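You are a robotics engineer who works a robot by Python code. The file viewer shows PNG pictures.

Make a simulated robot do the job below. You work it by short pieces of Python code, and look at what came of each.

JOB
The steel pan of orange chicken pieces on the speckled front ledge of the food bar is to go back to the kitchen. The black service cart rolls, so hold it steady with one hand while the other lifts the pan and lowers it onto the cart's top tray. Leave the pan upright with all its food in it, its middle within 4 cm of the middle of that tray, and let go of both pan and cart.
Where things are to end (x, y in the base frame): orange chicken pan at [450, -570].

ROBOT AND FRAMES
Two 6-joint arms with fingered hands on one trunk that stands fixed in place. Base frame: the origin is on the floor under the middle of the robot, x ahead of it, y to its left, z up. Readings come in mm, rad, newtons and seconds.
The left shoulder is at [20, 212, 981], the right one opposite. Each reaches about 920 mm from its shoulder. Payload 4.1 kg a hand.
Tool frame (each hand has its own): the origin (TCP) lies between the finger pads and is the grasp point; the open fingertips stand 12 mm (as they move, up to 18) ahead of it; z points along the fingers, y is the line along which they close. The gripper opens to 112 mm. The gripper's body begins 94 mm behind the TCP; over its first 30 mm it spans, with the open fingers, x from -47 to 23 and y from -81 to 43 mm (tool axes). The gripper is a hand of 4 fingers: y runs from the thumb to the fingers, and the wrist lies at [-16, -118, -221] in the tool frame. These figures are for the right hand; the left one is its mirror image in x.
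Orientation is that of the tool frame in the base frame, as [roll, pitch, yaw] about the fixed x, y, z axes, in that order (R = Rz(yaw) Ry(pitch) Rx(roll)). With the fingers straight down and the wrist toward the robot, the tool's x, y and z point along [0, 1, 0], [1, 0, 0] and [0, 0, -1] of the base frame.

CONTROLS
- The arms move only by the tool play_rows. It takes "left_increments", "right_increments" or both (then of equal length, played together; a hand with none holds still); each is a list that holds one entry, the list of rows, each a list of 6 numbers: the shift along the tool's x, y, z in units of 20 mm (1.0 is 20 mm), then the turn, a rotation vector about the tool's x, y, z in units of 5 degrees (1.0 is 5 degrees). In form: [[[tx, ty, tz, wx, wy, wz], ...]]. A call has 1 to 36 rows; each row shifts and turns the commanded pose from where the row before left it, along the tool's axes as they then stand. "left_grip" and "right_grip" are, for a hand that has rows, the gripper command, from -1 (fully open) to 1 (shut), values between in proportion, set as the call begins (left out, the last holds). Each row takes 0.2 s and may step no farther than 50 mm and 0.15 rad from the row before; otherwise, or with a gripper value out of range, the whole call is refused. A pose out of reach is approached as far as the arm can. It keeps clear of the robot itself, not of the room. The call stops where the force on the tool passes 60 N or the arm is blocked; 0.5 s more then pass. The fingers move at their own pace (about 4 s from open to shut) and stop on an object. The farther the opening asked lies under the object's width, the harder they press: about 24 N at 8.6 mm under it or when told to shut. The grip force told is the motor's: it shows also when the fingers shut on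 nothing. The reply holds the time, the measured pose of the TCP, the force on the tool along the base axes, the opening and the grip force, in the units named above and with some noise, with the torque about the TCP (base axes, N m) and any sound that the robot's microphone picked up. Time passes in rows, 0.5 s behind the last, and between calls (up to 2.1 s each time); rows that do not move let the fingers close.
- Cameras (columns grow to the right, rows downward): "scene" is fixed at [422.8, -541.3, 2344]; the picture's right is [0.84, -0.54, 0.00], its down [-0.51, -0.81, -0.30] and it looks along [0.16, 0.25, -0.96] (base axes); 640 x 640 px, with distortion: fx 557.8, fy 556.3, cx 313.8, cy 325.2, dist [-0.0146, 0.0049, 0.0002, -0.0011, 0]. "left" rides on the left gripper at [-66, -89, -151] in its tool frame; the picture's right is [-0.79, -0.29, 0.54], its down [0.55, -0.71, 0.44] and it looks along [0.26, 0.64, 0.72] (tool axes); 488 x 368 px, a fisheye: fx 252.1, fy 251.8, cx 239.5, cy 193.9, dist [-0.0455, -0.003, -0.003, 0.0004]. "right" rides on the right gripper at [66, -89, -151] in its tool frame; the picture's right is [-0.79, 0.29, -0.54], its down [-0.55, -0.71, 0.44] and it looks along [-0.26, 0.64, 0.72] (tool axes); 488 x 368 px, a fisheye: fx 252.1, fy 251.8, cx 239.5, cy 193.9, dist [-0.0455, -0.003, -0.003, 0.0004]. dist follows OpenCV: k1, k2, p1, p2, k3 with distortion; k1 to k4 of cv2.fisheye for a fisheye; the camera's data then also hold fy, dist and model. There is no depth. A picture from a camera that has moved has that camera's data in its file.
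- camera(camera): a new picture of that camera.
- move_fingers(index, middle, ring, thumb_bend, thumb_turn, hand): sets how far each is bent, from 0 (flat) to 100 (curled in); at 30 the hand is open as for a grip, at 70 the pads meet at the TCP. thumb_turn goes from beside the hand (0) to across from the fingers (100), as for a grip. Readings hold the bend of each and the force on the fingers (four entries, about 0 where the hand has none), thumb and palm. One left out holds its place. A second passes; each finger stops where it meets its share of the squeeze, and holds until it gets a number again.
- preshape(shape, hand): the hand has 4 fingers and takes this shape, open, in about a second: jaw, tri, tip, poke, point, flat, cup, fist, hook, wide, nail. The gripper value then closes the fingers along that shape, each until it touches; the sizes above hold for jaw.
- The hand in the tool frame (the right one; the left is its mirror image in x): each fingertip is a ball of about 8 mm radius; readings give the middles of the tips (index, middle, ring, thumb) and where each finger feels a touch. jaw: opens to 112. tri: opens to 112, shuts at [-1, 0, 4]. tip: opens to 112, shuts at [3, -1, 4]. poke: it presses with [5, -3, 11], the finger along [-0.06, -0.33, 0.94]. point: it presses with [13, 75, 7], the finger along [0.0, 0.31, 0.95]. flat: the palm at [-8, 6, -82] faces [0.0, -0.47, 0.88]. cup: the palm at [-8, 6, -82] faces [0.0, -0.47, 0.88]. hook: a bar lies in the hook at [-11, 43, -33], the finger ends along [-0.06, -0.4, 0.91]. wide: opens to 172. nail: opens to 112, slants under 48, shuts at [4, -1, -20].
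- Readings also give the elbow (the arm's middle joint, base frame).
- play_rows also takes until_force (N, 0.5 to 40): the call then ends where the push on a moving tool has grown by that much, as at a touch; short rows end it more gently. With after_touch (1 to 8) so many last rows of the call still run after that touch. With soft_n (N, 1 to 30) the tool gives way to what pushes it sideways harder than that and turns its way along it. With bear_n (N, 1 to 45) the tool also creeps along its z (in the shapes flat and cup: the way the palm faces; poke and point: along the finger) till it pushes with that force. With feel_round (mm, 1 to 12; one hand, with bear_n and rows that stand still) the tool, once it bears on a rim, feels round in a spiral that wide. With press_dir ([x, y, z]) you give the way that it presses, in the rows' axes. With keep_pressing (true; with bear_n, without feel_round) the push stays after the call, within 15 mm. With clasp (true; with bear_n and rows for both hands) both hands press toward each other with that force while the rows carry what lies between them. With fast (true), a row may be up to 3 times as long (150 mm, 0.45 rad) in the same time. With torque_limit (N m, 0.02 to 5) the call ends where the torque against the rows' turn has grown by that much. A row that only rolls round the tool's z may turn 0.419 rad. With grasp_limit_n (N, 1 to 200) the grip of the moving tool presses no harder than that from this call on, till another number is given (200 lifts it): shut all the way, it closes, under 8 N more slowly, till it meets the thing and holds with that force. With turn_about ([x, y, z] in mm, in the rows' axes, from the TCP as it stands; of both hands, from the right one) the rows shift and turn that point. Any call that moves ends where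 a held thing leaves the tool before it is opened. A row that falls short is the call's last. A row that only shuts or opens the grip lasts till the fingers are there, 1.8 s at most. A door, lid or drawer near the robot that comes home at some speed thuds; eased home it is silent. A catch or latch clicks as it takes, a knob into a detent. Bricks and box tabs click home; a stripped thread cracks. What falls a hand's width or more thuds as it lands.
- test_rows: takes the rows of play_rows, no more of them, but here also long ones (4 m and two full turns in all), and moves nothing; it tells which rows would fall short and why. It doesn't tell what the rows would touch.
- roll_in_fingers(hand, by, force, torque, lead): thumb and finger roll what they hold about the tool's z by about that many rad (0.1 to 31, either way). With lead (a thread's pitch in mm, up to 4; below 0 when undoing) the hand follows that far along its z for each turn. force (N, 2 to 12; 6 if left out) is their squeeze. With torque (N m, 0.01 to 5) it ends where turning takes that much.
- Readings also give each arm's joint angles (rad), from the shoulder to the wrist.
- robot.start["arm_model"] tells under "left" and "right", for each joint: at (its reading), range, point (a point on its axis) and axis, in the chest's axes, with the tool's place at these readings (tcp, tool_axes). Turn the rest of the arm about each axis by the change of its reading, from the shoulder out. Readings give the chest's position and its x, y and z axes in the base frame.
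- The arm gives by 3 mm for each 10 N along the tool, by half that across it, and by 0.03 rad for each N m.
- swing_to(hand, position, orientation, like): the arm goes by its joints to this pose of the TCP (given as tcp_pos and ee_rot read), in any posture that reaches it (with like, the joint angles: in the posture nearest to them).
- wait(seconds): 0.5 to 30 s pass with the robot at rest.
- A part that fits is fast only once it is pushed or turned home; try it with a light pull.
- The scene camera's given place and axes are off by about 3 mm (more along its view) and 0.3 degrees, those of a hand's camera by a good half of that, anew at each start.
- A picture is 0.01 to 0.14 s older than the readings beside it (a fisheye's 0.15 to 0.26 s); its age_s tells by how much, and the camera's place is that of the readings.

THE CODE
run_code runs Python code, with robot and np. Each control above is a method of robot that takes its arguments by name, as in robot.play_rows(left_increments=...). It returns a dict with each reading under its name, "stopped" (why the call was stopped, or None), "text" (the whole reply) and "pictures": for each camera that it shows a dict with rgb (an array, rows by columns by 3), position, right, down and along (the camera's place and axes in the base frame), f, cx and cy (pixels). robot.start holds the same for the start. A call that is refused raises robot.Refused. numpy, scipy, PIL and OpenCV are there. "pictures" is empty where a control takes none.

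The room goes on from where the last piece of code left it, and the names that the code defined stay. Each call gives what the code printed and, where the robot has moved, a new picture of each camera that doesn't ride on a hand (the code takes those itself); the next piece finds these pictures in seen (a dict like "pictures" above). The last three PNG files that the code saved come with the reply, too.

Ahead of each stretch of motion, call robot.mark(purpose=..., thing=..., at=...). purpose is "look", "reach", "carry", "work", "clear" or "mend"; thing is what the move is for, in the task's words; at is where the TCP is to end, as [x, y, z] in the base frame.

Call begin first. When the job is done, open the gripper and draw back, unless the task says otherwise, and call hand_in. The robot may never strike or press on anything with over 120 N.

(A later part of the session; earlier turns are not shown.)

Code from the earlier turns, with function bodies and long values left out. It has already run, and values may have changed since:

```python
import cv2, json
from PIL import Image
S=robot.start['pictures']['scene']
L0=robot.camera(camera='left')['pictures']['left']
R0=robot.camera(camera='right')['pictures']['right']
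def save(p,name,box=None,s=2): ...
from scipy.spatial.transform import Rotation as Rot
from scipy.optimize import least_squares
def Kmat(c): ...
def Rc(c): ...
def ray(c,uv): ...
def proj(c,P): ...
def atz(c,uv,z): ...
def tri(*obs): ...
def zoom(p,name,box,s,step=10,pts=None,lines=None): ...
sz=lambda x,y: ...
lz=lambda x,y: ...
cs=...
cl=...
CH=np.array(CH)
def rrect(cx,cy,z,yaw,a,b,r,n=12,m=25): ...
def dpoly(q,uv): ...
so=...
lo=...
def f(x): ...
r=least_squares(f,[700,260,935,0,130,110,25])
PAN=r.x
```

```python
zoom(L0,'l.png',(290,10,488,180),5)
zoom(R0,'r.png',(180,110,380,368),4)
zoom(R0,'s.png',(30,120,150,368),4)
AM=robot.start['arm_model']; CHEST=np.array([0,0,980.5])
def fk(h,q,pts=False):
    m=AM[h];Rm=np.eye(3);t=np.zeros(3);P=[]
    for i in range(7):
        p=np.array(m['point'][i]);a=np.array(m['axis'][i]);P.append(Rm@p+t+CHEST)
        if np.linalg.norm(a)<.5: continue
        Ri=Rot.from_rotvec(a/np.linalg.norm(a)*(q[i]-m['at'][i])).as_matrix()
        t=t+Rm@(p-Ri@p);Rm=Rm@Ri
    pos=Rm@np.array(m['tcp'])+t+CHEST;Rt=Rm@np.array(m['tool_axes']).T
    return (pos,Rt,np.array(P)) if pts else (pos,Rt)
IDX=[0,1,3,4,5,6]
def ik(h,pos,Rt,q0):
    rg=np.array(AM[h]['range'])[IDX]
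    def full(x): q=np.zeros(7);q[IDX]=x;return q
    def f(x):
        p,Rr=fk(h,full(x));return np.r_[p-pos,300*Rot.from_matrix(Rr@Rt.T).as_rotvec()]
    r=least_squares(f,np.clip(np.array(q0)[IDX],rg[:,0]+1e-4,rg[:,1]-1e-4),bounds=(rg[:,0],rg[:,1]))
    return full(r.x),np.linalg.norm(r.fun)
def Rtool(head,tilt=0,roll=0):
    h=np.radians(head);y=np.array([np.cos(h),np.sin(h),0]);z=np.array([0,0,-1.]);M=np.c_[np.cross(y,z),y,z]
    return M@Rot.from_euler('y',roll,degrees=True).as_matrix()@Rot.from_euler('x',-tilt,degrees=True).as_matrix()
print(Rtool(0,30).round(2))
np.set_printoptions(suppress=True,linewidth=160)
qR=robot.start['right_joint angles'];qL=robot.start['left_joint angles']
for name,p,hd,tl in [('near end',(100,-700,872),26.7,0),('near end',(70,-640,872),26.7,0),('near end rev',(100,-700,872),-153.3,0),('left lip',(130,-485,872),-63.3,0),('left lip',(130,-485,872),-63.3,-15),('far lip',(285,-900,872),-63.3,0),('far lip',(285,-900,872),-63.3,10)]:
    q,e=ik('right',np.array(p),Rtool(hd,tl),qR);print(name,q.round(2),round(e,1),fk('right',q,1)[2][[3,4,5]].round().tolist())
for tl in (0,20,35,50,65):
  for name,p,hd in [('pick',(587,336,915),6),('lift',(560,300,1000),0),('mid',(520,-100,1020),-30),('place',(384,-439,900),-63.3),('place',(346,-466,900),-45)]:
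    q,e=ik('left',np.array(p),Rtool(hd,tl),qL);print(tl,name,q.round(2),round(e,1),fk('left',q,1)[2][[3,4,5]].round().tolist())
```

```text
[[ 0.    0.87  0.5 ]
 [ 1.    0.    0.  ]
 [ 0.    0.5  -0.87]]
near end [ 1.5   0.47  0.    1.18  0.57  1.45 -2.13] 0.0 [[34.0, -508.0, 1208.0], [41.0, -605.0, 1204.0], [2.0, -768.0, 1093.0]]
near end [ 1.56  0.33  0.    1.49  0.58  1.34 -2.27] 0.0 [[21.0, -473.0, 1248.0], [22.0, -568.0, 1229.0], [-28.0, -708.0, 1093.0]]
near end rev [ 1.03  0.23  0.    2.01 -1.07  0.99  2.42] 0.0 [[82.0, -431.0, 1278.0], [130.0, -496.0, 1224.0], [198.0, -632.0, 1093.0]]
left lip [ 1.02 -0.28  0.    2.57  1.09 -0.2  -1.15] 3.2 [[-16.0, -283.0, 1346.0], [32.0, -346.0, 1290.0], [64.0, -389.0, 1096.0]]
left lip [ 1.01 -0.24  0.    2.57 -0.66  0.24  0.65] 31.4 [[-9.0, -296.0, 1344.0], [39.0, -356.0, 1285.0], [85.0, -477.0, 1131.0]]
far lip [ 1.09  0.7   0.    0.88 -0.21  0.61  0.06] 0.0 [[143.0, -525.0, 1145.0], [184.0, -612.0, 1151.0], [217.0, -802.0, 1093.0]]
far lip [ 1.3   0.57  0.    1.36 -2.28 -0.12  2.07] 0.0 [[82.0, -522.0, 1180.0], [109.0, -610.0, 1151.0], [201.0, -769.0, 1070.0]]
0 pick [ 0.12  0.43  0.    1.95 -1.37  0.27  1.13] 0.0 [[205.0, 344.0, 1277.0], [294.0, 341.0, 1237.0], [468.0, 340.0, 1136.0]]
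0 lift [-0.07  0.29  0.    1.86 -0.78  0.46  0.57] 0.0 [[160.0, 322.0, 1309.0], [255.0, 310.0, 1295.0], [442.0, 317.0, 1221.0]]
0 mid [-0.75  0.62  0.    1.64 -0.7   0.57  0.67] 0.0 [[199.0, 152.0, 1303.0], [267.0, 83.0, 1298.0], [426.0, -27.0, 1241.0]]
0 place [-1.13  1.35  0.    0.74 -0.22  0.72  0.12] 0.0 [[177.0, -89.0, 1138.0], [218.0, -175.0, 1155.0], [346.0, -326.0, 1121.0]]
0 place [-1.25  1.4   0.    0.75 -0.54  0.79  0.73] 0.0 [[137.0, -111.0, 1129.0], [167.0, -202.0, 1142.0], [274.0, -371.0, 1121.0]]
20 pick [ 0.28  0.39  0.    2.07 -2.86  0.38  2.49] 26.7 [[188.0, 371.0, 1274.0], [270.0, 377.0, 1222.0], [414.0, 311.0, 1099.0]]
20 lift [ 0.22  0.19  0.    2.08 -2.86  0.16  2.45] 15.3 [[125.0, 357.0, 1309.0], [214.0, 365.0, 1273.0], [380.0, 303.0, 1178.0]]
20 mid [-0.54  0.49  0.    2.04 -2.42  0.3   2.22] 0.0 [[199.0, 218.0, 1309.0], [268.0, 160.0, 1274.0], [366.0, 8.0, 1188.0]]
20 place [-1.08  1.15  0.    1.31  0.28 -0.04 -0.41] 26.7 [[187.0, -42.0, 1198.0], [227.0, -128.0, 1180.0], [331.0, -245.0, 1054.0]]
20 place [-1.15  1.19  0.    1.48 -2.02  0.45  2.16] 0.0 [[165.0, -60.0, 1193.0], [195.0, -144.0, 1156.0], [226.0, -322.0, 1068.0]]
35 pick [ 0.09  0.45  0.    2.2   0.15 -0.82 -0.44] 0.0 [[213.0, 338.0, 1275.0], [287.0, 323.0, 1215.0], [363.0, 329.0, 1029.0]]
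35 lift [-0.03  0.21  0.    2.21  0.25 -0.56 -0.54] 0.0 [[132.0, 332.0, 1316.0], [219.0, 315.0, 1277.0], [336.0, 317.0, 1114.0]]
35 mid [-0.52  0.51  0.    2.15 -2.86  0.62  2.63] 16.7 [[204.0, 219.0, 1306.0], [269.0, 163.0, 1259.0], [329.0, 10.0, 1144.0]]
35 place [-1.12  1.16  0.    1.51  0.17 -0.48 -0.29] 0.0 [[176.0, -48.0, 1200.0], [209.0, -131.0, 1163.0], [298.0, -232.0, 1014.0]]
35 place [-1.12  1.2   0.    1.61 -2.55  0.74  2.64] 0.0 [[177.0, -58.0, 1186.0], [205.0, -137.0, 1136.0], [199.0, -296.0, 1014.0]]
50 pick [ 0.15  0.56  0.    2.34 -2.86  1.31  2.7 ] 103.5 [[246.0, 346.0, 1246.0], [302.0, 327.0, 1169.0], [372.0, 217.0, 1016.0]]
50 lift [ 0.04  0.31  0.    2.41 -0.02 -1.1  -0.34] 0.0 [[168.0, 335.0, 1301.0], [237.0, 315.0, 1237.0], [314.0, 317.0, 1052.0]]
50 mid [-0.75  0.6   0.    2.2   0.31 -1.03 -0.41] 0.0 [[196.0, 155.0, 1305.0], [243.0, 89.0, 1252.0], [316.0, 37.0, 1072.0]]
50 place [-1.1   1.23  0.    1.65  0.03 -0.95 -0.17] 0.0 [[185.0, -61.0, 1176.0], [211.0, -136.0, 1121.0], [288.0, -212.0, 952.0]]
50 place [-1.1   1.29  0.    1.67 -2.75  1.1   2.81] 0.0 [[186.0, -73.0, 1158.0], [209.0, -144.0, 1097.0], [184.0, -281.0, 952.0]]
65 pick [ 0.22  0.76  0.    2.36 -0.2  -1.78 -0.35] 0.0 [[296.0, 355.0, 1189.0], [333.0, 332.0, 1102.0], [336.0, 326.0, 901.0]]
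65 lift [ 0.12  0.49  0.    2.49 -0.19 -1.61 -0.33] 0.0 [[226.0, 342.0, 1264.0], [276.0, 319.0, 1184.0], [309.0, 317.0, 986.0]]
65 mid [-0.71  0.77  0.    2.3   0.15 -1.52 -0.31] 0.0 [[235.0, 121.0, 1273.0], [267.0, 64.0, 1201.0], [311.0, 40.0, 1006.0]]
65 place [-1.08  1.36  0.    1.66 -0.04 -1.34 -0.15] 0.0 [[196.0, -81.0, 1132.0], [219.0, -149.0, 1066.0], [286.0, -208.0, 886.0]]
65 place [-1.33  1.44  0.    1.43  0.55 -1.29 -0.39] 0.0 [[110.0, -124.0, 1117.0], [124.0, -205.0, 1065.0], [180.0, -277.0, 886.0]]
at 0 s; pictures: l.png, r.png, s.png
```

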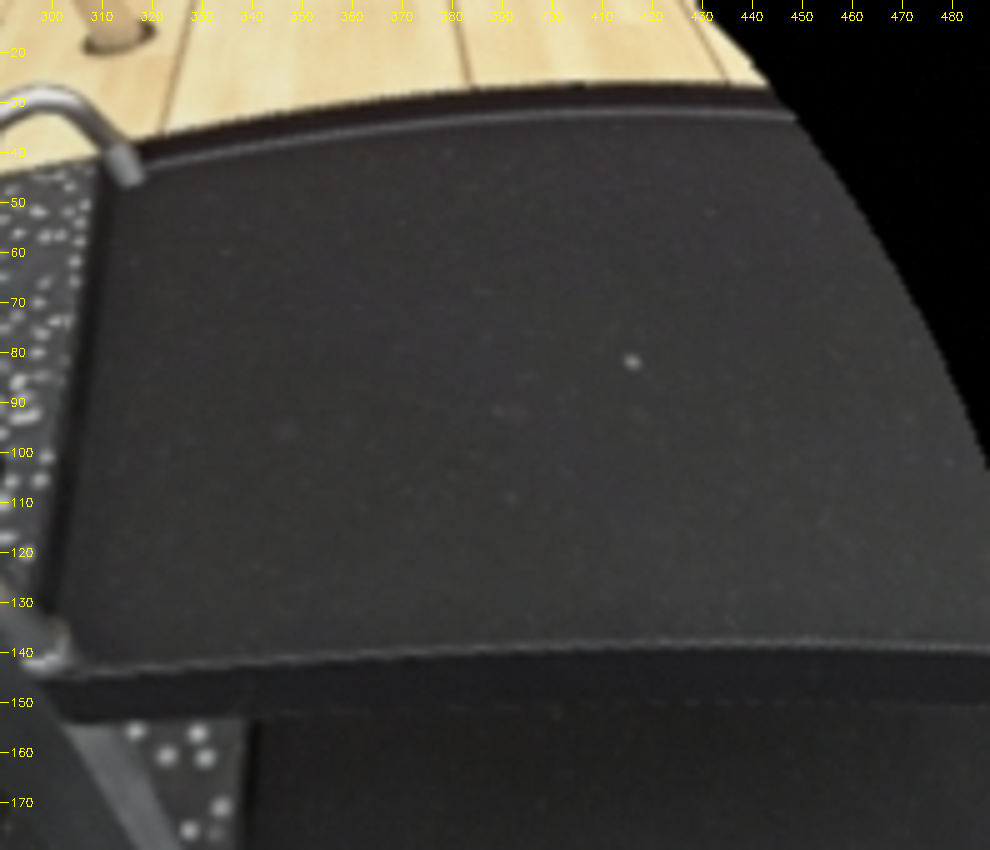

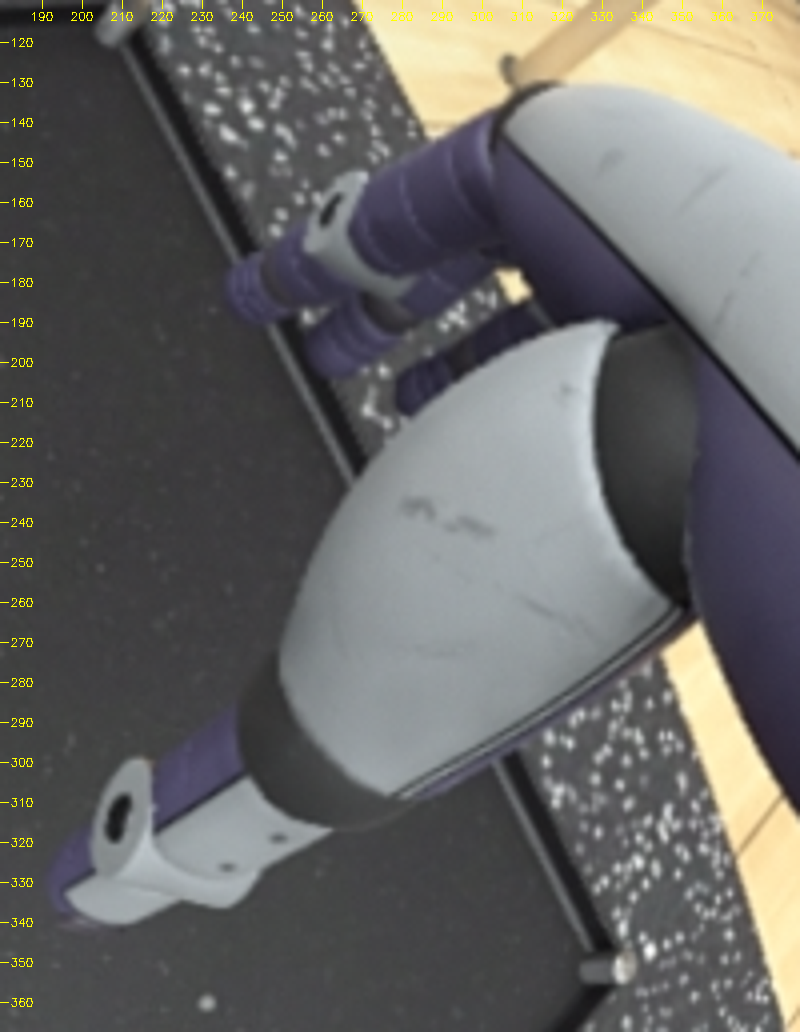

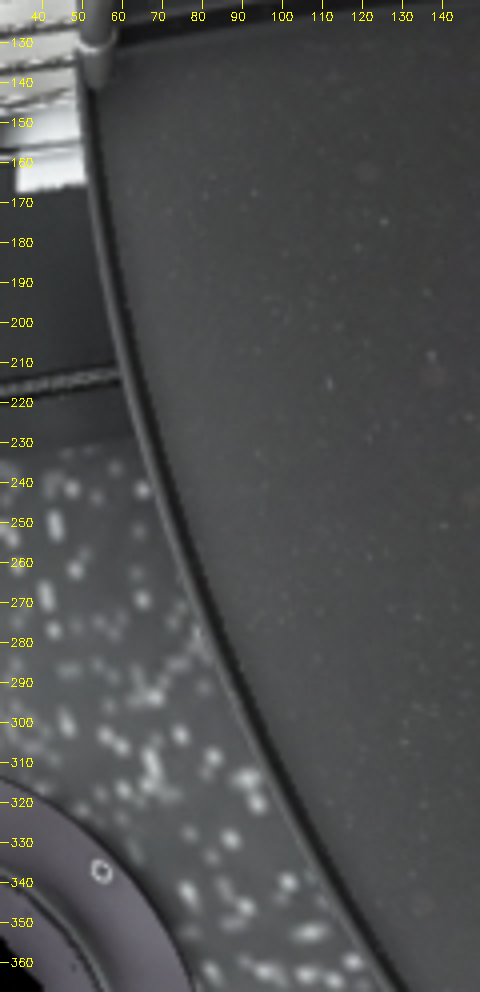

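```python
CC=np.array([448.5,-567.6,0]);ca=np.radians(26.9);U=np.array([np.cos(ca),np.sin(ca),0]);V=np.array([-np.sin(ca),np.cos(ca),0])
def cf(P): return np.array([(P-CC)@U,(P-CC)@V,P[2]]).round(1)
def atplane(c,uv,p0,n):
    o,d=ray(c,uv);return o+d*((p0-o)@n)/(d@n)
print('far lip: base of inner face at z=854')
for c,uv in [(L0,(400,32.3)),(L0,(340,38.8)),(L0,(440,32.6)),(R0,(306,303)),(R0,(326,342)),(R0,(230,160)),(R0,(260,215)),(S,(378,590)),(S,(360,629))]: print(cf(atz(c,uv,854)))
print('far lip outer top')
for z in (870,876,882):
  print(z,[cf(atz(c,uv,z))[:2].tolist() for c,uv in [(L0,(400,26.4)),(L0,(340,33.3)),(R0,(310.5,303)),(R0,(331,342)),(R0,(236,160)),(S,(380.5,590)),(S,(362.3,629))]])
print('left lip top')
for z in (870,876,882):
  print(z,[cf(atz(c,uv,z))[:2].tolist() for c,uv in [(L0,(400,138.7)),(L0,(480,139)),(R0,(57,200)),(R0,(99,320)),(R0,(121,360)),(S,(200,545)),(S,(270,433))]])
print('left lip outer bottom',cf(atplane(L0,(400,151),CC+V*216,V)))
def pose(r,h): return np.array(r[h+'_tcp_pos'],float),Rot.from_euler('xyz',r[h+'_ee_rot']).as_matrix()
pR,RR=pose(robot.start,'right');pL,RL=pose(robot.start,'left')
def tf(c,uv,x,p=pR,Rm=RR): return (Rm.T@(atplane(c,uv,p+Rm[:,0]*x,Rm[:,0])-p)).round(0)
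print('tips proj',proj(R0,pR+np.array(robot.start['right_fingertips'])@RR.T).round(1))
for n,uv,xs in [('tip',(243,182),(12,)),('pip screw',(262,162),(22,24,26)),('mcp',(303,153),(12,15,18)),('thumb screw',(209,314),(9,11,13)),('thumb mcp',(262,295),(0,3)),('thumb base',(335,225),(0,3))]:
    print(n,[tf(R0,uv,x) for x in xs])
for n,uv,zs in [('mid knuckle',(324,466),(-20,-30,-40)),('mid base',(307,467),(-60,-70,-80)),('idx knuckle',(314.5,455),(-20,-30,-40)),('idx tip',(317.5,456),(4,))]:
    print(n,[(RR.T@(atz(S,uv,pR[2]-z)-pR)).round() for z in zs])
zoom(S,'s.png',(130,230,250,310),9)
zoom(S,'r.png',(230,430,340,510),9)
```

```text
far lip: base of inner face at z=854
[  69.9 -218.6  854. ]
[ 278.8 -220.3  854. ]
[ -79.1 -216.4  854. ]
[-195.7 -220.9  854. ]
[-333.6 -223.2  854. ]
[ 223.8 -212.1  854. ]
[  61.8 -216.9  854. ]
[-118.4 -211.9  854. ]
[-215.8 -216.4  854. ]
far lip outer top
870 [[63.0, -230.7], [272.6, -229.7], [-197.4, -219.1], [-335.6, -223.9], [213.1, -215.5], [-114.2, -214.5], [-210.8, -218.4]]
876 [[64.5, -219.1], [270.9, -218.2], [-194.5, -212.9], [-330.8, -217.7], [210.3, -209.4], [-113.8, -213.4], [-210.0, -217.4]]
882 [[65.9, -207.5], [269.1, -206.6], [-191.6, -206.7], [-326.0, -211.4], [207.4, -203.2], [-113.4, -212.4], [-209.2, -216.3]]
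left lip top
870 [[149.9, 217.7], [-34.1, 217.7], [209.4, 221.5], [-7.1, 219.1], [-81.9, 219.2], [-252.5, 218.0], [68.3, 215.3]]
876 [[150.1, 222.3], [-31.2, 222.4], [206.6, 221.5], [-6.9, 219.2], [-80.7, 219.2], [-251.5, 217.3], [68.0, 214.5]]
882 [[150.2, 227.0], [-28.2, 227.0], [203.8, 221.5], [-6.7, 219.2], [-79.4, 219.3], [-250.5, 216.6], [67.7, 213.8]]
left lip outer bottom [151.7 216.  827.9]
tips proj [[243.8 181.2]
 [264.5 195.3]
 [285.7 206.5]
 [204.2 326.5]]
tip [array([12., 64.,  6.])]
pip screw [array([ 22.,  41., -44.]), array([ 24.,  35., -49.]), array([ 26.,  29., -54.])]
mcp [array([ 12.,  33., -76.]), array([ 15.,  26., -80.]), array([ 18.,  19., -84.])]
thumb screw [array([  9., -59., -18.]), array([ 11., -61., -22.]), array([ 13., -62., -27.])]
thumb mcp [array([ -0., -47., -51.]), array([  3., -49., -55.])]
thumb base [array([ -0., -22., -93.]), array([  3., -25., -95.])]
mid knuckle [array([ -6.,  74., -20.]), array([ -7.,  74., -30.]), array([ -7.,  73., -40.])]
mid base [array([ -6.,  39., -60.]), array([ -6.,  39., -70.]), array([ -7.,  39., -80.])]
idx knuckle [array([ 18.,  57., -20.]), array([ 17.,  57., -30.]), array([ 17.,  57., -40.])]
idx tip [array([17., 64.,  4.])]
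at 0 s; pictures: s.png, r.png
```

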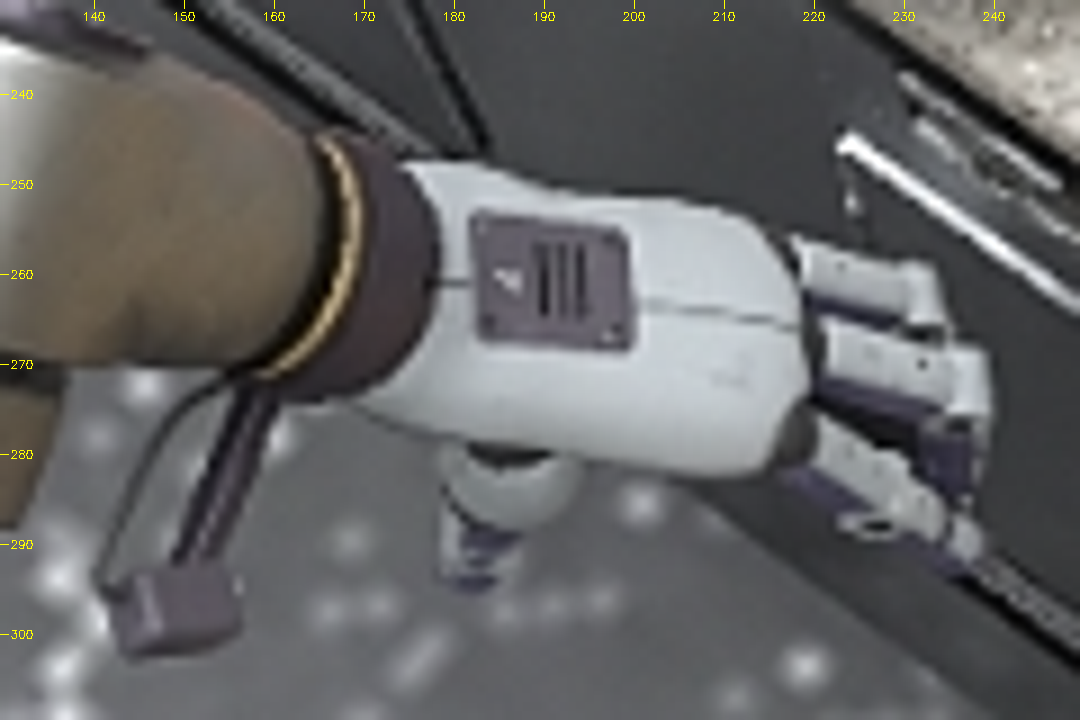

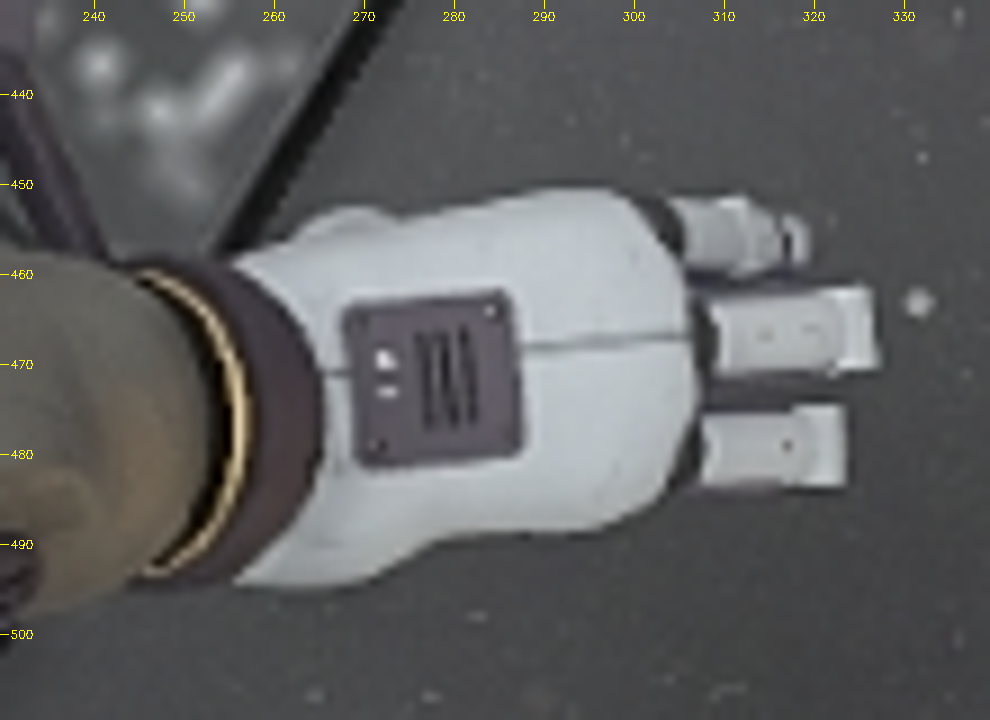

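```python
print(proj(S,[950.7,-200.8,888.1]))
G=tri((S,(401.5,273.5)),(L0,(176,24)));print('glass top corner',G)
e=np.array([268-833,1110+349,0.]);e/=np.linalg.norm(e);nd=np.array([e[1],-e[0],0]);E0=np.array([833,-349,870.])
print('depth of side glass corner',(G[0]-E0)@nd,(G[0]-E0)@e)
for z in (1000,1100,1200,1250,1300,1350):
    P=atz(S,(135.5,93),z);print(z,P.round(),round((P-E0)@nd),round((P-E0)@e), round((atz(S,(190,2),z)-E0)@e))
si=np.array([sz(*p) for p in [(178,462),(200,428),(300,366),(400,300),(500,235),(600,170),(635,158),(700,215),(800,325),(890,425),(908,462),(885,505),(750,590),(620,675),(520,745),(450,785),(410,770),(330,678),(250,582),(200,520)]])
def f(x): return dpoly(proj(S,rrect(x[0],x[1],935,*x[2:])),si)
r=least_squares(f,[733,350,.1,146,116,20]);print('inner',r.x.round(2),r.fun.round(1))
def f(x): return dpoly(proj(S,rrect(x[0],x[1],935,*x[2:])),so)
r=least_squares(f,[733,350,.1,162,132,30]);print('outer',r.x.round(2),r.fun.round(1))
for p in [(240,545),(262,505),(350,445),(450,382),(545,322),(648,257),(700,315),(780,408),(868,510),(290,615),(400,755)]:
    P=atz(S,sz(*p),872)-np.array([733,350,0]);c,s=np.cos(.09),np.sin(.09);print(p,round(c*P[0]+s*P[1]),round(-s*P[0]+c*P[1]))
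zoom(L0,'l.png',(0,0,240,170),4)
zoom(S,'s.png',(0,0,260,170),4)
```

```text
[[408.07394259 284.3394063 ]]
glass top corner (array([ 843.4, -243.2, 1189.3]), [array([0. , 0.5]), array([-0.6,  0.2])])
depth of side glass corner 47.90465815787551 94.90491940240557
1000 [ 587.  685. 1000.] 144 1053 1147
1100 [ 574.  594. 1100.] 99 973 1059
1200 [ 562.  503. 1200.] 55 892 971
1250 [ 556.  457. 1250.] 33 852 928
1300 [ 550.  411. 1300.] 11 811 884
1350 [ 544.  366. 1350.] -11 771 840
inner [732.36 349.29   0.1  146.56 118.38  25.86] [-0.7  0.  -0.3 -0.   0.1  0.2  0.9 -0.3 -0.1 -0.1 -0.1  0.8 -0.1 -0.5 -0.2  0.1 -0.3  0.2  0.3  0.2]
outer [733.14 348.83   0.1  163.67 135.71  41.3 ] [-0.4  0.2  0.5  0.2 -0.5 -0.3  0.3 -0.3 -0.8  0.4  0.7 -0.2 -0.3  0.2  0.1 -0.4  0.6  0.1  0.1 -0.  -0.2]
(240, 545) -130 91
(262, 505) -108 104
(350, 445) -54 106
(450, 382) 8 105
(545, 322) 67 105
(648, 257) 132 105
(700, 315) 132 60
(780, 408) 132 -10
(868, 510) 132 -84
(290, 615) -132 43
(400, 755) -133 -55
at 0 s; pictures: l.png, s.png
```

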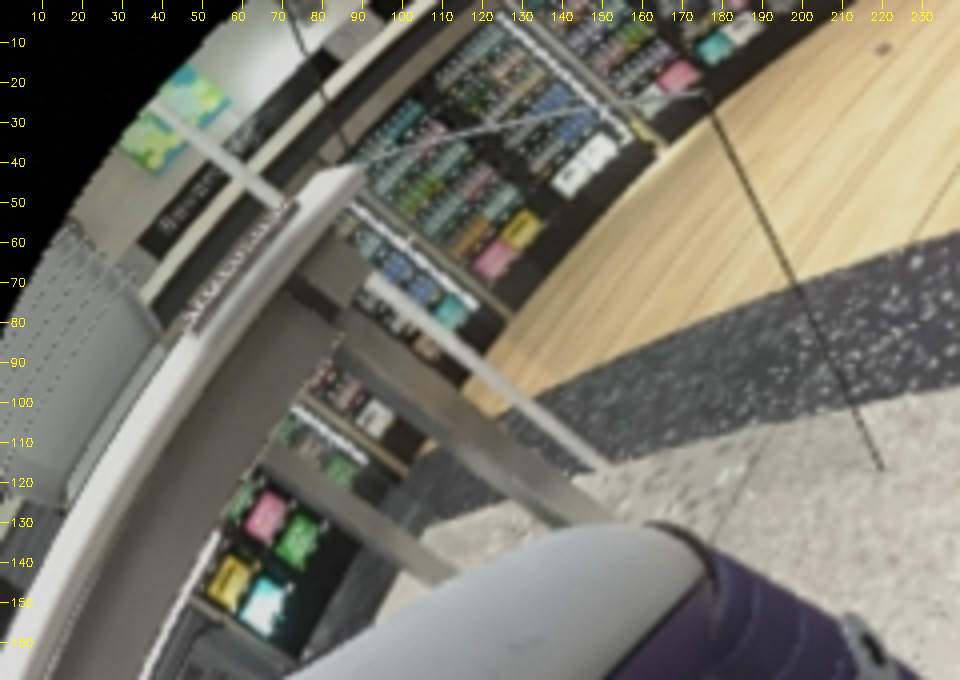

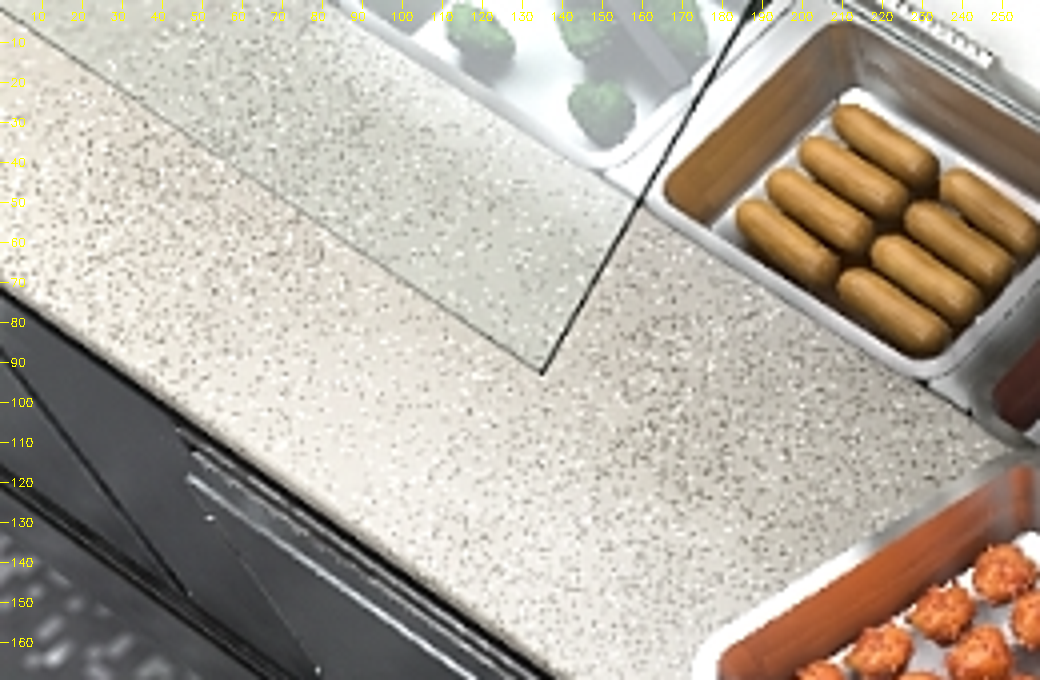

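```python
from scipy.spatial.transform import Slerp
from scipy.interpolate import CubicSpline, PchipInterpolator
CMD={'left':(pL.copy(),RL.copy()),'right':(pR.copy(),RR.copy())}
def torows(h,poses):
    p,Rm=CMD[h];rows=[]
    for p2,R2 in poses:
        rows.append([*(Rm.T@(p2-p)/20),*(Rot.from_matrix(Rm.T@R2).as_rotvec()/np.radians(5))]);p,Rm=p2,R2
    return [[[float(v) for v in r] for r in rows]]
def ease(n):
    t=np.arange(1,n+1)/n;return t*t*(3-2*t)
def bez(h,ctrl,R2,n):
    p,Rm=CMD[h];P=np.array([p,*ctrl],float);sl=Slerp([0,1],Rot.from_matrix([Rm,R2]));out=[]
    for s in ease(n):
        Q=P.copy()
        while len(Q)>1: Q=Q[:-1]*(1-s)+Q[1:]*s
        out.append((Q[0],sl(min(s,1)).as_matrix()))
    return out
def show(r,h):
    print('stopped:',r['stopped'],'t',r['time'])
    for k in r:
        if k.startswith(h) or k not in robot.start and not k.startswith(('left','right')): print(' ',k,np.array(r[k]).tolist())
def play(h,poses,grip=None,**kw):
    global LAST
    a={h+'_increments':torows(h,poses)}
    if grip is not None: a[h+'_grip']=grip
    r=robot.play_rows(**a,**kw);LAST=r
    CMD[h]=poses[-1] if not r['stopped'] else pose(r,h)
    show(r,h);return r
LIP=CC-295*U-219*V
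Rlip=Rtool(-63.1,0)
pre=LIP+[0,0,915]
path=bez('right',[LIP+[20,70,1060],pre],Rlip,18)
t=robot.test_rows(right_increments=torows('right',path));print(t['text'])
q=qR
for p_,R_ in path:
    q,e_=ik('right',p_,R_,q)
print(q.round(2),e_,np.linalg.norm(np.array(torows('right',path)[0])[:,:3],axis=1).max()*20)
```

```text
every row is in reach
right fingertips at the last pose, as now bent (base frame): [[323.0, -947.0, 908.0], [303.0, -958.0, 908.0], [283.0, -969.0, 912.0], [255.0, -839.0, 911.0]]
[ 1.08  0.66  0.    0.82 -0.19  0.71  0.05] 5.900948610207459e-13 46.844959309353875
at 0 s; pictures: scene
```

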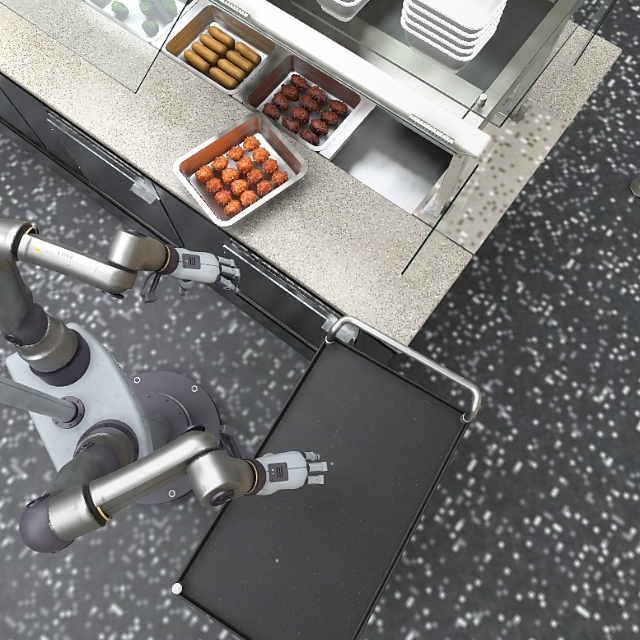

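```python
def skel(h,q):
    p,Rm,P=fk(h,q,1);sx=-1 if h=='left' else 1
    cam=p+Rm@np.array([66*sx,-89,-151])
    ch=[P[1],P[3],P[4],P[5],P[6],cam,P[6],p]
    return np.concatenate([np.linspace(a,b,15) for a,b in zip(ch[:-1],ch[1:])])
qRg,_=ik('right',LIP+[0,0,872],Rlip,q)
from scipy.spatial.distance import cdist
for hd in (-63.1,-55,-45):
  for tl in (45,55):
    hv=np.array([np.cos(np.radians(hd)),np.sin(np.radians(hd)),0])
    for z in (905,1050):
        ql,e_=ik('left',CC-135*hv+[0,0,z],Rtool(hd,tl),[-1.1,1.23,0,1.65,0.03,-.95,-.17])
        print(hd,tl,z,ql.round(2),round(e_,1),cdist(skel('left',ql),skel('right',qRg)).min().round(),fk('left',ql,1)[2][[3,5]].round().tolist())
# handle height
for z in (930,945,960,975):
    print(z,[cf(atz(c,uv,z))[0] for c,uv in [(S,(410,352)),(L0,(274,80)),(R0,(140,81.5))]])
```

```text
-63.1 45 905 [-1.11  1.2   0.    1.58  0.08 -0.76 -0.2 ] 0.0 209.0 [[181.0, -57.0, 1184.0], [294.0, -226.0, 978.0]]
-63.1 45 1050 [-1.15  0.97  0.    1.44  0.23 -0.4  -0.34] 0.0 175.0 [[155.0, -8.0, 1251.0], [294.0, -226.0, 1123.0]]
-63.1 55 905 [-1.1   1.27  0.    1.63  0.02 -1.05 -0.17] 0.0 223.0 [[187.0, -69.0, 1162.0], [289.0, -218.0, 935.0]]
-63.1 55 1050 [-1.14  1.01  0.    1.57  0.08 -0.73 -0.21] 0.0 175.0 [[160.0, -16.0, 1242.0], [289.0, -218.0, 1080.0]]
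-55 45 905 [-1.21  1.23  0.    1.5   0.41 -0.76 -0.39] 0.0 181.0 [[149.0, -75.0, 1182.0], [247.0, -251.0, 978.0]]
-55 45 1050 [-1.22  1.    0.    1.33  0.77 -0.42 -0.81] 0.0 134.0 [[135.0, -22.0, 1249.0], [247.0, -251.0, 1123.0]]
-55 55 905 [-1.21  1.3   0.    1.56  0.3  -1.05 -0.29] 0.0 176.0 [[152.0, -89.0, 1160.0], [242.0, -243.0, 935.0]]
-55 55 1050 [-1.23  1.03  0.    1.49  0.43 -0.74 -0.46] 0.0 134.0 [[132.0, -33.0, 1240.0], [242.0, -243.0, 1080.0]]
-45 45 905 [-1.3   1.28  0.    1.33  0.82 -0.78 -0.67] 0.0 129.0 [[118.0, -96.0, 1170.0], [195.0, -291.0, 978.0]]
-45 45 1050 [-1.29  1.05  0.    1.18  1.21 -0.57 -1.18] 0.0 88.0 [[116.0, -44.0, 1236.0], [195.0, -291.0, 1123.0]]
-45 55 905 [-1.32  1.35  0.    1.4   0.64 -1.03 -0.49] 0.0 119.0 [[113.0, -109.0, 1147.0], [189.0, -284.0, 935.0]]
-45 55 1050 [-1.33  1.09  0.    1.32  0.83 -0.79 -0.77] 0.0 90.0 [[104.0, -56.0, 1227.0], [189.0, -284.0, 1080.0]]
930 [np.float64(430.2), np.float64(428.6), np.float64(431.7)]
945 [np.float64(425.5), np.float64(416.3), np.float64(414.5)]
960 [np.float64(420.8), np.float64(403.9), np.float64(397.2)]
975 [np.float64(416.1), np.float64(391.5), np.float64(379.9)]
at 0 s; pictures: none, as the robot has not moved
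```

```python
robot.mark(purpose='reach',thing='black service cart',at=(LIP+[0,0,872]).round().tolist())
r=play('right',path,grip=0.2)
R1=robot.camera(camera='right')['pictures']['right'];rd1=r
def cl(u0,u1,v,z): return np.array([CC+u*U+v*V+[0,0,z] for u in np.linspace(u0,u1,30)])
zoom(R1,'r.png',(0,0,488,368),2,step=20,lines=[cl(-368,300,-219,875),cl(-368,300,-217,854)])
zoom(R1,'r2.png',(150,110,400,340),4)
```

```text
stopped: None t 4.0
  right_tcp_pos [284.4, -896.3, 912.1]
  right_ee_rot [-3.138, -0.003, 0.474]
  right_wrist_force [-0.3, 0.3, -0.1]
  right_wrist_torque [0.03, -0.02, 0.0]
  right_grip_width 44.3
  right_gripper_force 0.1
  right_shape jaw
  right_bend [54.0, 54.0, 54.0, 54.0, 100.0]
  right_finger forces [0.0, 0.0, 0.0, 0.0, 0.0, 0.1]
  right_fingertips [[9.0, 30.4, 5.4], [-10.8, 29.9, 3.8], [-31.8, 31.1, 1.1], [-0.4, -30.9, 3.2]]
  right_joint angles [1.082, 0.663, 0.0, 0.812, -0.185, 0.716, 0.037]
  right_elbow [140.2, -519.8, 1158.7]
  right joints allow a turn about the tool's z of [0.873, -0.349]
at 4 s; pictures: scene, r.png, r2.png
```

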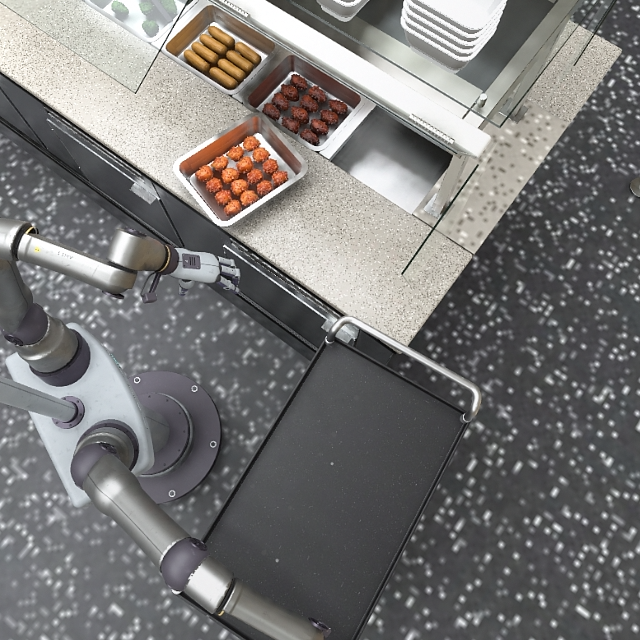

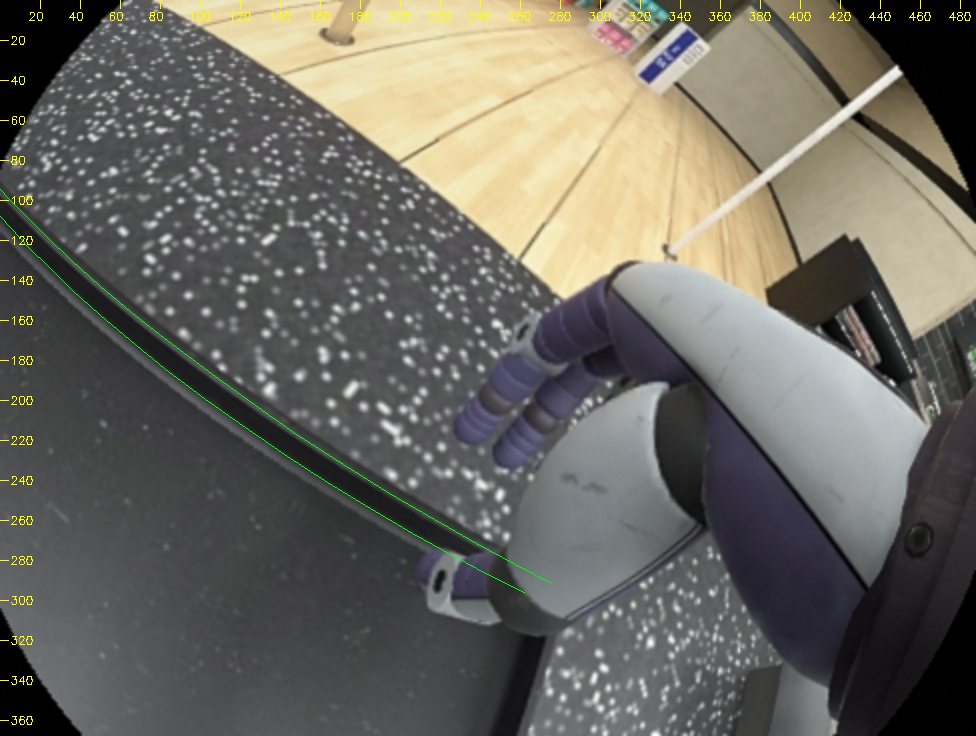

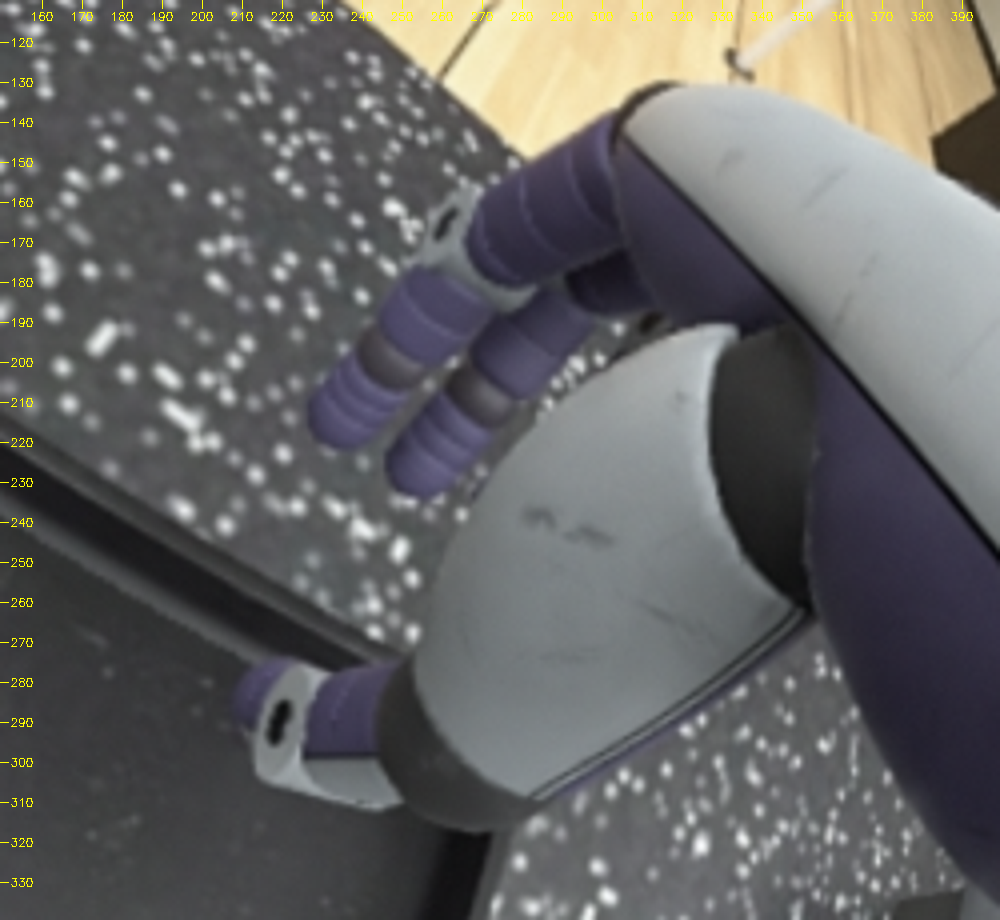

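```python
r=play('right',bez('right',[LIP+[0,0,872.5]],Rlip,5))
if not r['stopped'] and np.linalg.norm(r['right_wrist_force'])<5:
    r=play('right',[CMD['right']],grip=1.0)
R2=robot.camera(camera='right')['pictures']['right'];rd2=r
zoom(R2,'r2.png',(150,110,400,340),4)
```

```text
stopped: None t 5.4
  right_tcp_pos [284.9, -894.8, 868.8]
  right_ee_rot [-3.138, -0.003, 0.474]
  right_wrist_force [-0.5, 0.4, 0.8]
  right_wrist_torque [-0.01, 0.0, -0.02]
  right_grip_width 44.3
  right_gripper_force 0.0
  right_shape jaw
  right_bend [54.0, 54.0, 54.0, 54.0, 100.0]
  right_finger forces [0.0, 0.0, 0.1, 0.0, 0.0, 0.0]
  right_fingertips [[9.0, 30.4, 5.4], [-10.8, 29.9, 3.8], [-31.8, 31.1, 1.1], [-0.4, -30.9, 3.2]]
  right_joint angles [1.094, 0.686, 0.0, 0.92, -0.202, 0.585, 0.058]
  right_elbow [141.7, -523.8, 1147.8]
  right joints allow a turn about the tool's z of [0.0, -0.349]
stopped: None t 8.0
  right_tcp_pos [284.9, -894.9, 868.6]
  right_ee_rot [-3.14, -0.003, 0.475]
  right_wrist_force [-0.2, -0.4, 0.9]
  right_mean force [0.18, -0.61, 0.21]
  right_wrist_torque [-0.05, -0.01, 0.06]
  right_grip_width 4.5
  right_gripper_force 24.0
  right_shape jaw
  right_bend [67.0, 66.0, 67.0, 70.0, 100.0]
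  right_finger forces [11.3, 7.1, 2.7, 0.0, 20.6, 0.1]
  right_fingertips [[7.5, 12.1, 3.8], [-11.0, 12.4, 3.4], [-29.8, 12.2, -0.3], [-0.3, -3.8, 1.8]]
  right_touch [[6.6, 7.9, 3.6], [-11.0, 7.8, 4.2], [-30.3, 7.9, 0.3], [-0.8, 1.6, 2.0]]
  right_joint angles [1.094, 0.684, 0.0, 0.92, -0.201, 0.583, 0.054]
  right_elbow [141.7, -523.8, 1147.8]
  right joints allow a turn about the tool's z of [0.0, -0.349]
at 8 s; pictures: scene, r2.png
```

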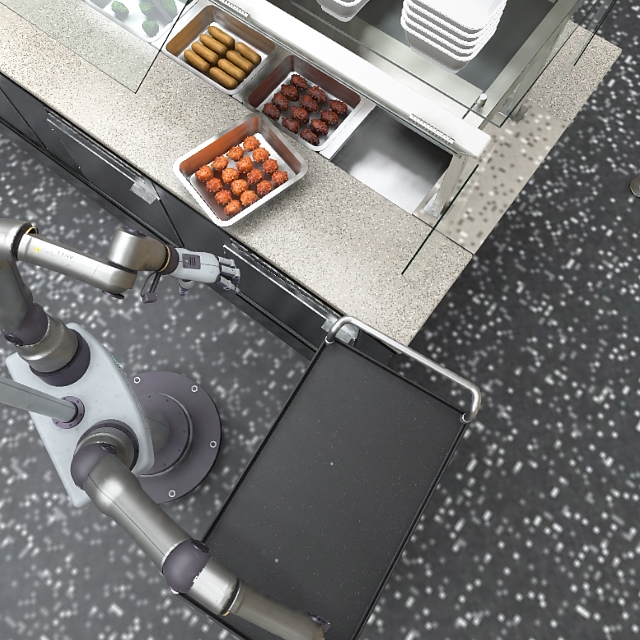

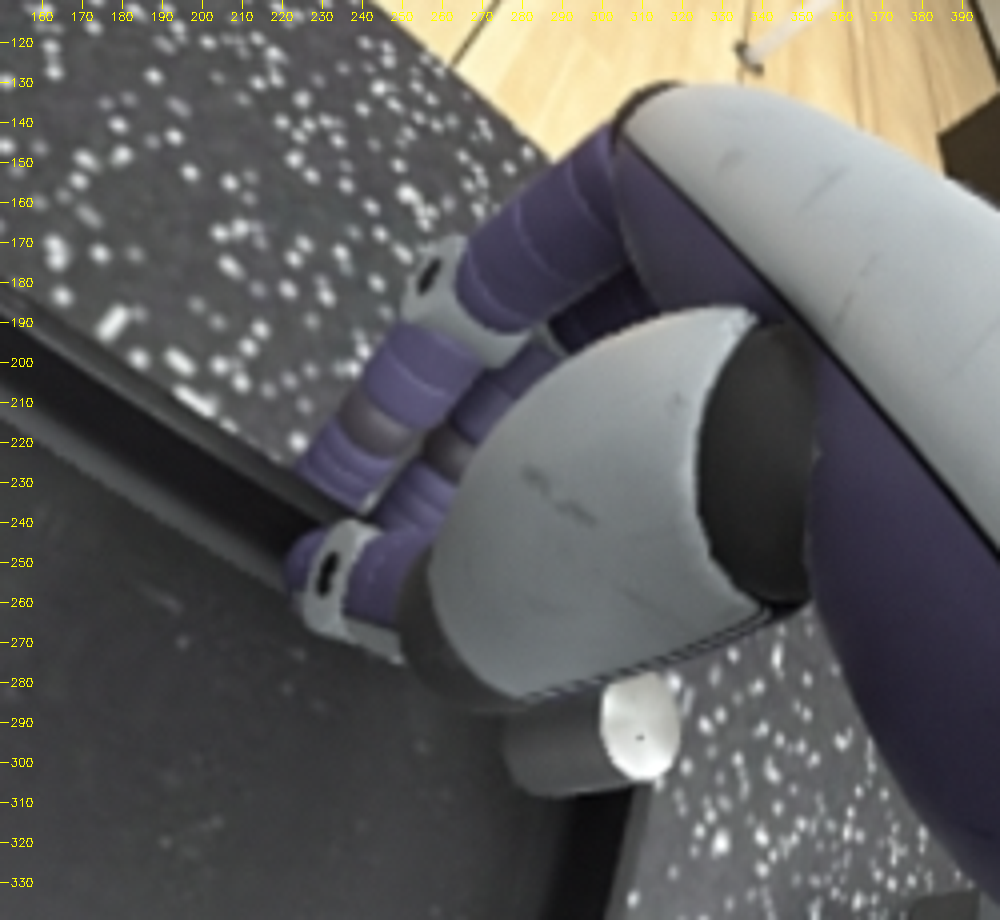

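```python
z4=lambda x,y:(150+(x+.5)/4-.5,110+(y+.5)/4-.5)
for c,rd,pts in [(R1,rd1,dict(pip=((447,222),(21,22,23)),dip=((390,362),(10,11)),tip=((342,418),(9,)),ip=((280,720),(9,10,11)),tm=((450,740),(0,2)))),
                 (R2,rd2,dict(pip=((430,273),(20,21,22)),dip=((380,428),(8.5,9.5)),ip=((329,572),(9,10,11)),tm=((470,620),(0,2))))]:
    p_,R_=pose(rd,'right')
    for k,(uv,xs) in pts.items(): print(k,[tf(c,z4(*uv),x,p_,R_).tolist() for x in xs])
    print()
print(tri((R2,z4(640,727)),(R0,(335.5,351.3))),tri((R2,z4(545,745)),(R0,(326,352))))
print(cf(tri((R2,z4(640,727)),(R0,(335.5,351.3)))[0]))
print(rd2['text'])
L1=robot.camera(camera='left')['pictures']['left'];zoom(L1,'l.png',(0,0,488,368),2,step=20)
```

```text
pip [[21.0, 39.0, -44.0], [22.0, 36.0, -46.0], [23.0, 33.0, -48.0]]
dip [[10.0, 31.0, -15.0], [11.0, 29.0, -17.0]]
tip [[9.0, 25.0, 1.0]]
ip [[9.0, -44.0, -20.0], [10.0, -45.0, -23.0], [11.0, -46.0, -25.0]]
tm [[-0.0, -47.0, -51.0], [2.0, -49.0, -54.0]]

pip [[20.0, 23.0, -46.0], [21.0, 21.0, -48.0], [22.0, 18.0, -51.0]]
dip [[8.0, 11.0, -22.0], [10.0, 9.0, -24.0]]
ip [[9.0, -19.0, -23.0], [10.0, -20.0, -25.0], [11.0, -22.0, -28.0]]
tm [[-0.0, -30.0, -51.0], [2.0, -32.0, -54.0]]

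(array([ 224.2, -906.8,  892.9]), [array([-1.2,  0. ]), array([0.3, 0.1])]) (array([ 220.3, -915.8,  854.8]), [array([-2.6, -0.6]), array([0.6, 0.5])])
[-353.5 -201.   892.9]
time: 8.0
left_tcp_pos: [463.4, -12.7, 1107.7]
left_ee_rot: [-3.142, 0.0, 1.135]
left_wrist_force: [0.3, -0.2, -0.3]
left_mean force: [-0.09, 0.0, -0.04]
left_wrist_torque: [0.01, 0.01, 0.01]
left_grip_width: 111.5
left_gripper_force: 0.2
left_shape: jaw
left_bend: [30.0, 30.0, 30.0, 30.0, 97.0]
left_finger forces: [0.0, 0.1, 0.0, 0.0, 0.0, 0.0]
left_fingertips: [[-12.6, 63.4, 3.6], [11.1, 63.7, 3.4], [33.2, 63.4, -0.2], [-0.3, -63.5, 2.4]]
left_joint angles: [-0.78, 0.319, 0.0, 1.749, -0.628, 0.77, 0.634]
left_elbow: [125.5, 228.8, 1337.6]
right_tcp_pos: [284.9, -894.9, 868.6]
right_ee_rot: [-3.14, -0.003, 0.475]
right_wrist_force: [-0.2, -0.4, 0.9]
right_mean force: [0.18, -0.61, 0.21]
right_wrist_torque: [-0.05, -0.01, 0.06]
right_grip_width: 4.5
right_gripper_force: 24.0
right_shape: jaw
right_bend: [67.0, 66.0, 67.0, 70.0, 100.0]
right_finger forces: [11.3, 7.1, 2.7, 0.0, 20.6, 0.1]
right_fingertips: [[7.5, 12.1, 3.8], [-11.0, 12.4, 3.4], [-29.8, 12.2, -0.3], [-0.3, -3.8, 1.8]]
right_touch: [[6.6, 7.9, 3.6], [-11.0, 7.8, 4.2], [-30.3, 7.9, 0.3], [-0.8, 1.6, 2.0]]
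right_joint angles: [1.094, 0.684, 0.0, 0.92, -0.201, 0.583, 0.054]
right_elbow: [141.7, -523.8, 1147.8]
right joints allow a turn about the tool's z of: [0.0, -0.349]
chest position: [0.5, 0.2, 980.0]
chest axes: [[1.0, 0.0, 0.0], [0.0, 1.0, 0.0], [0.0, 0.0, 1.0]]
at 8 s; pictures: l.png
```

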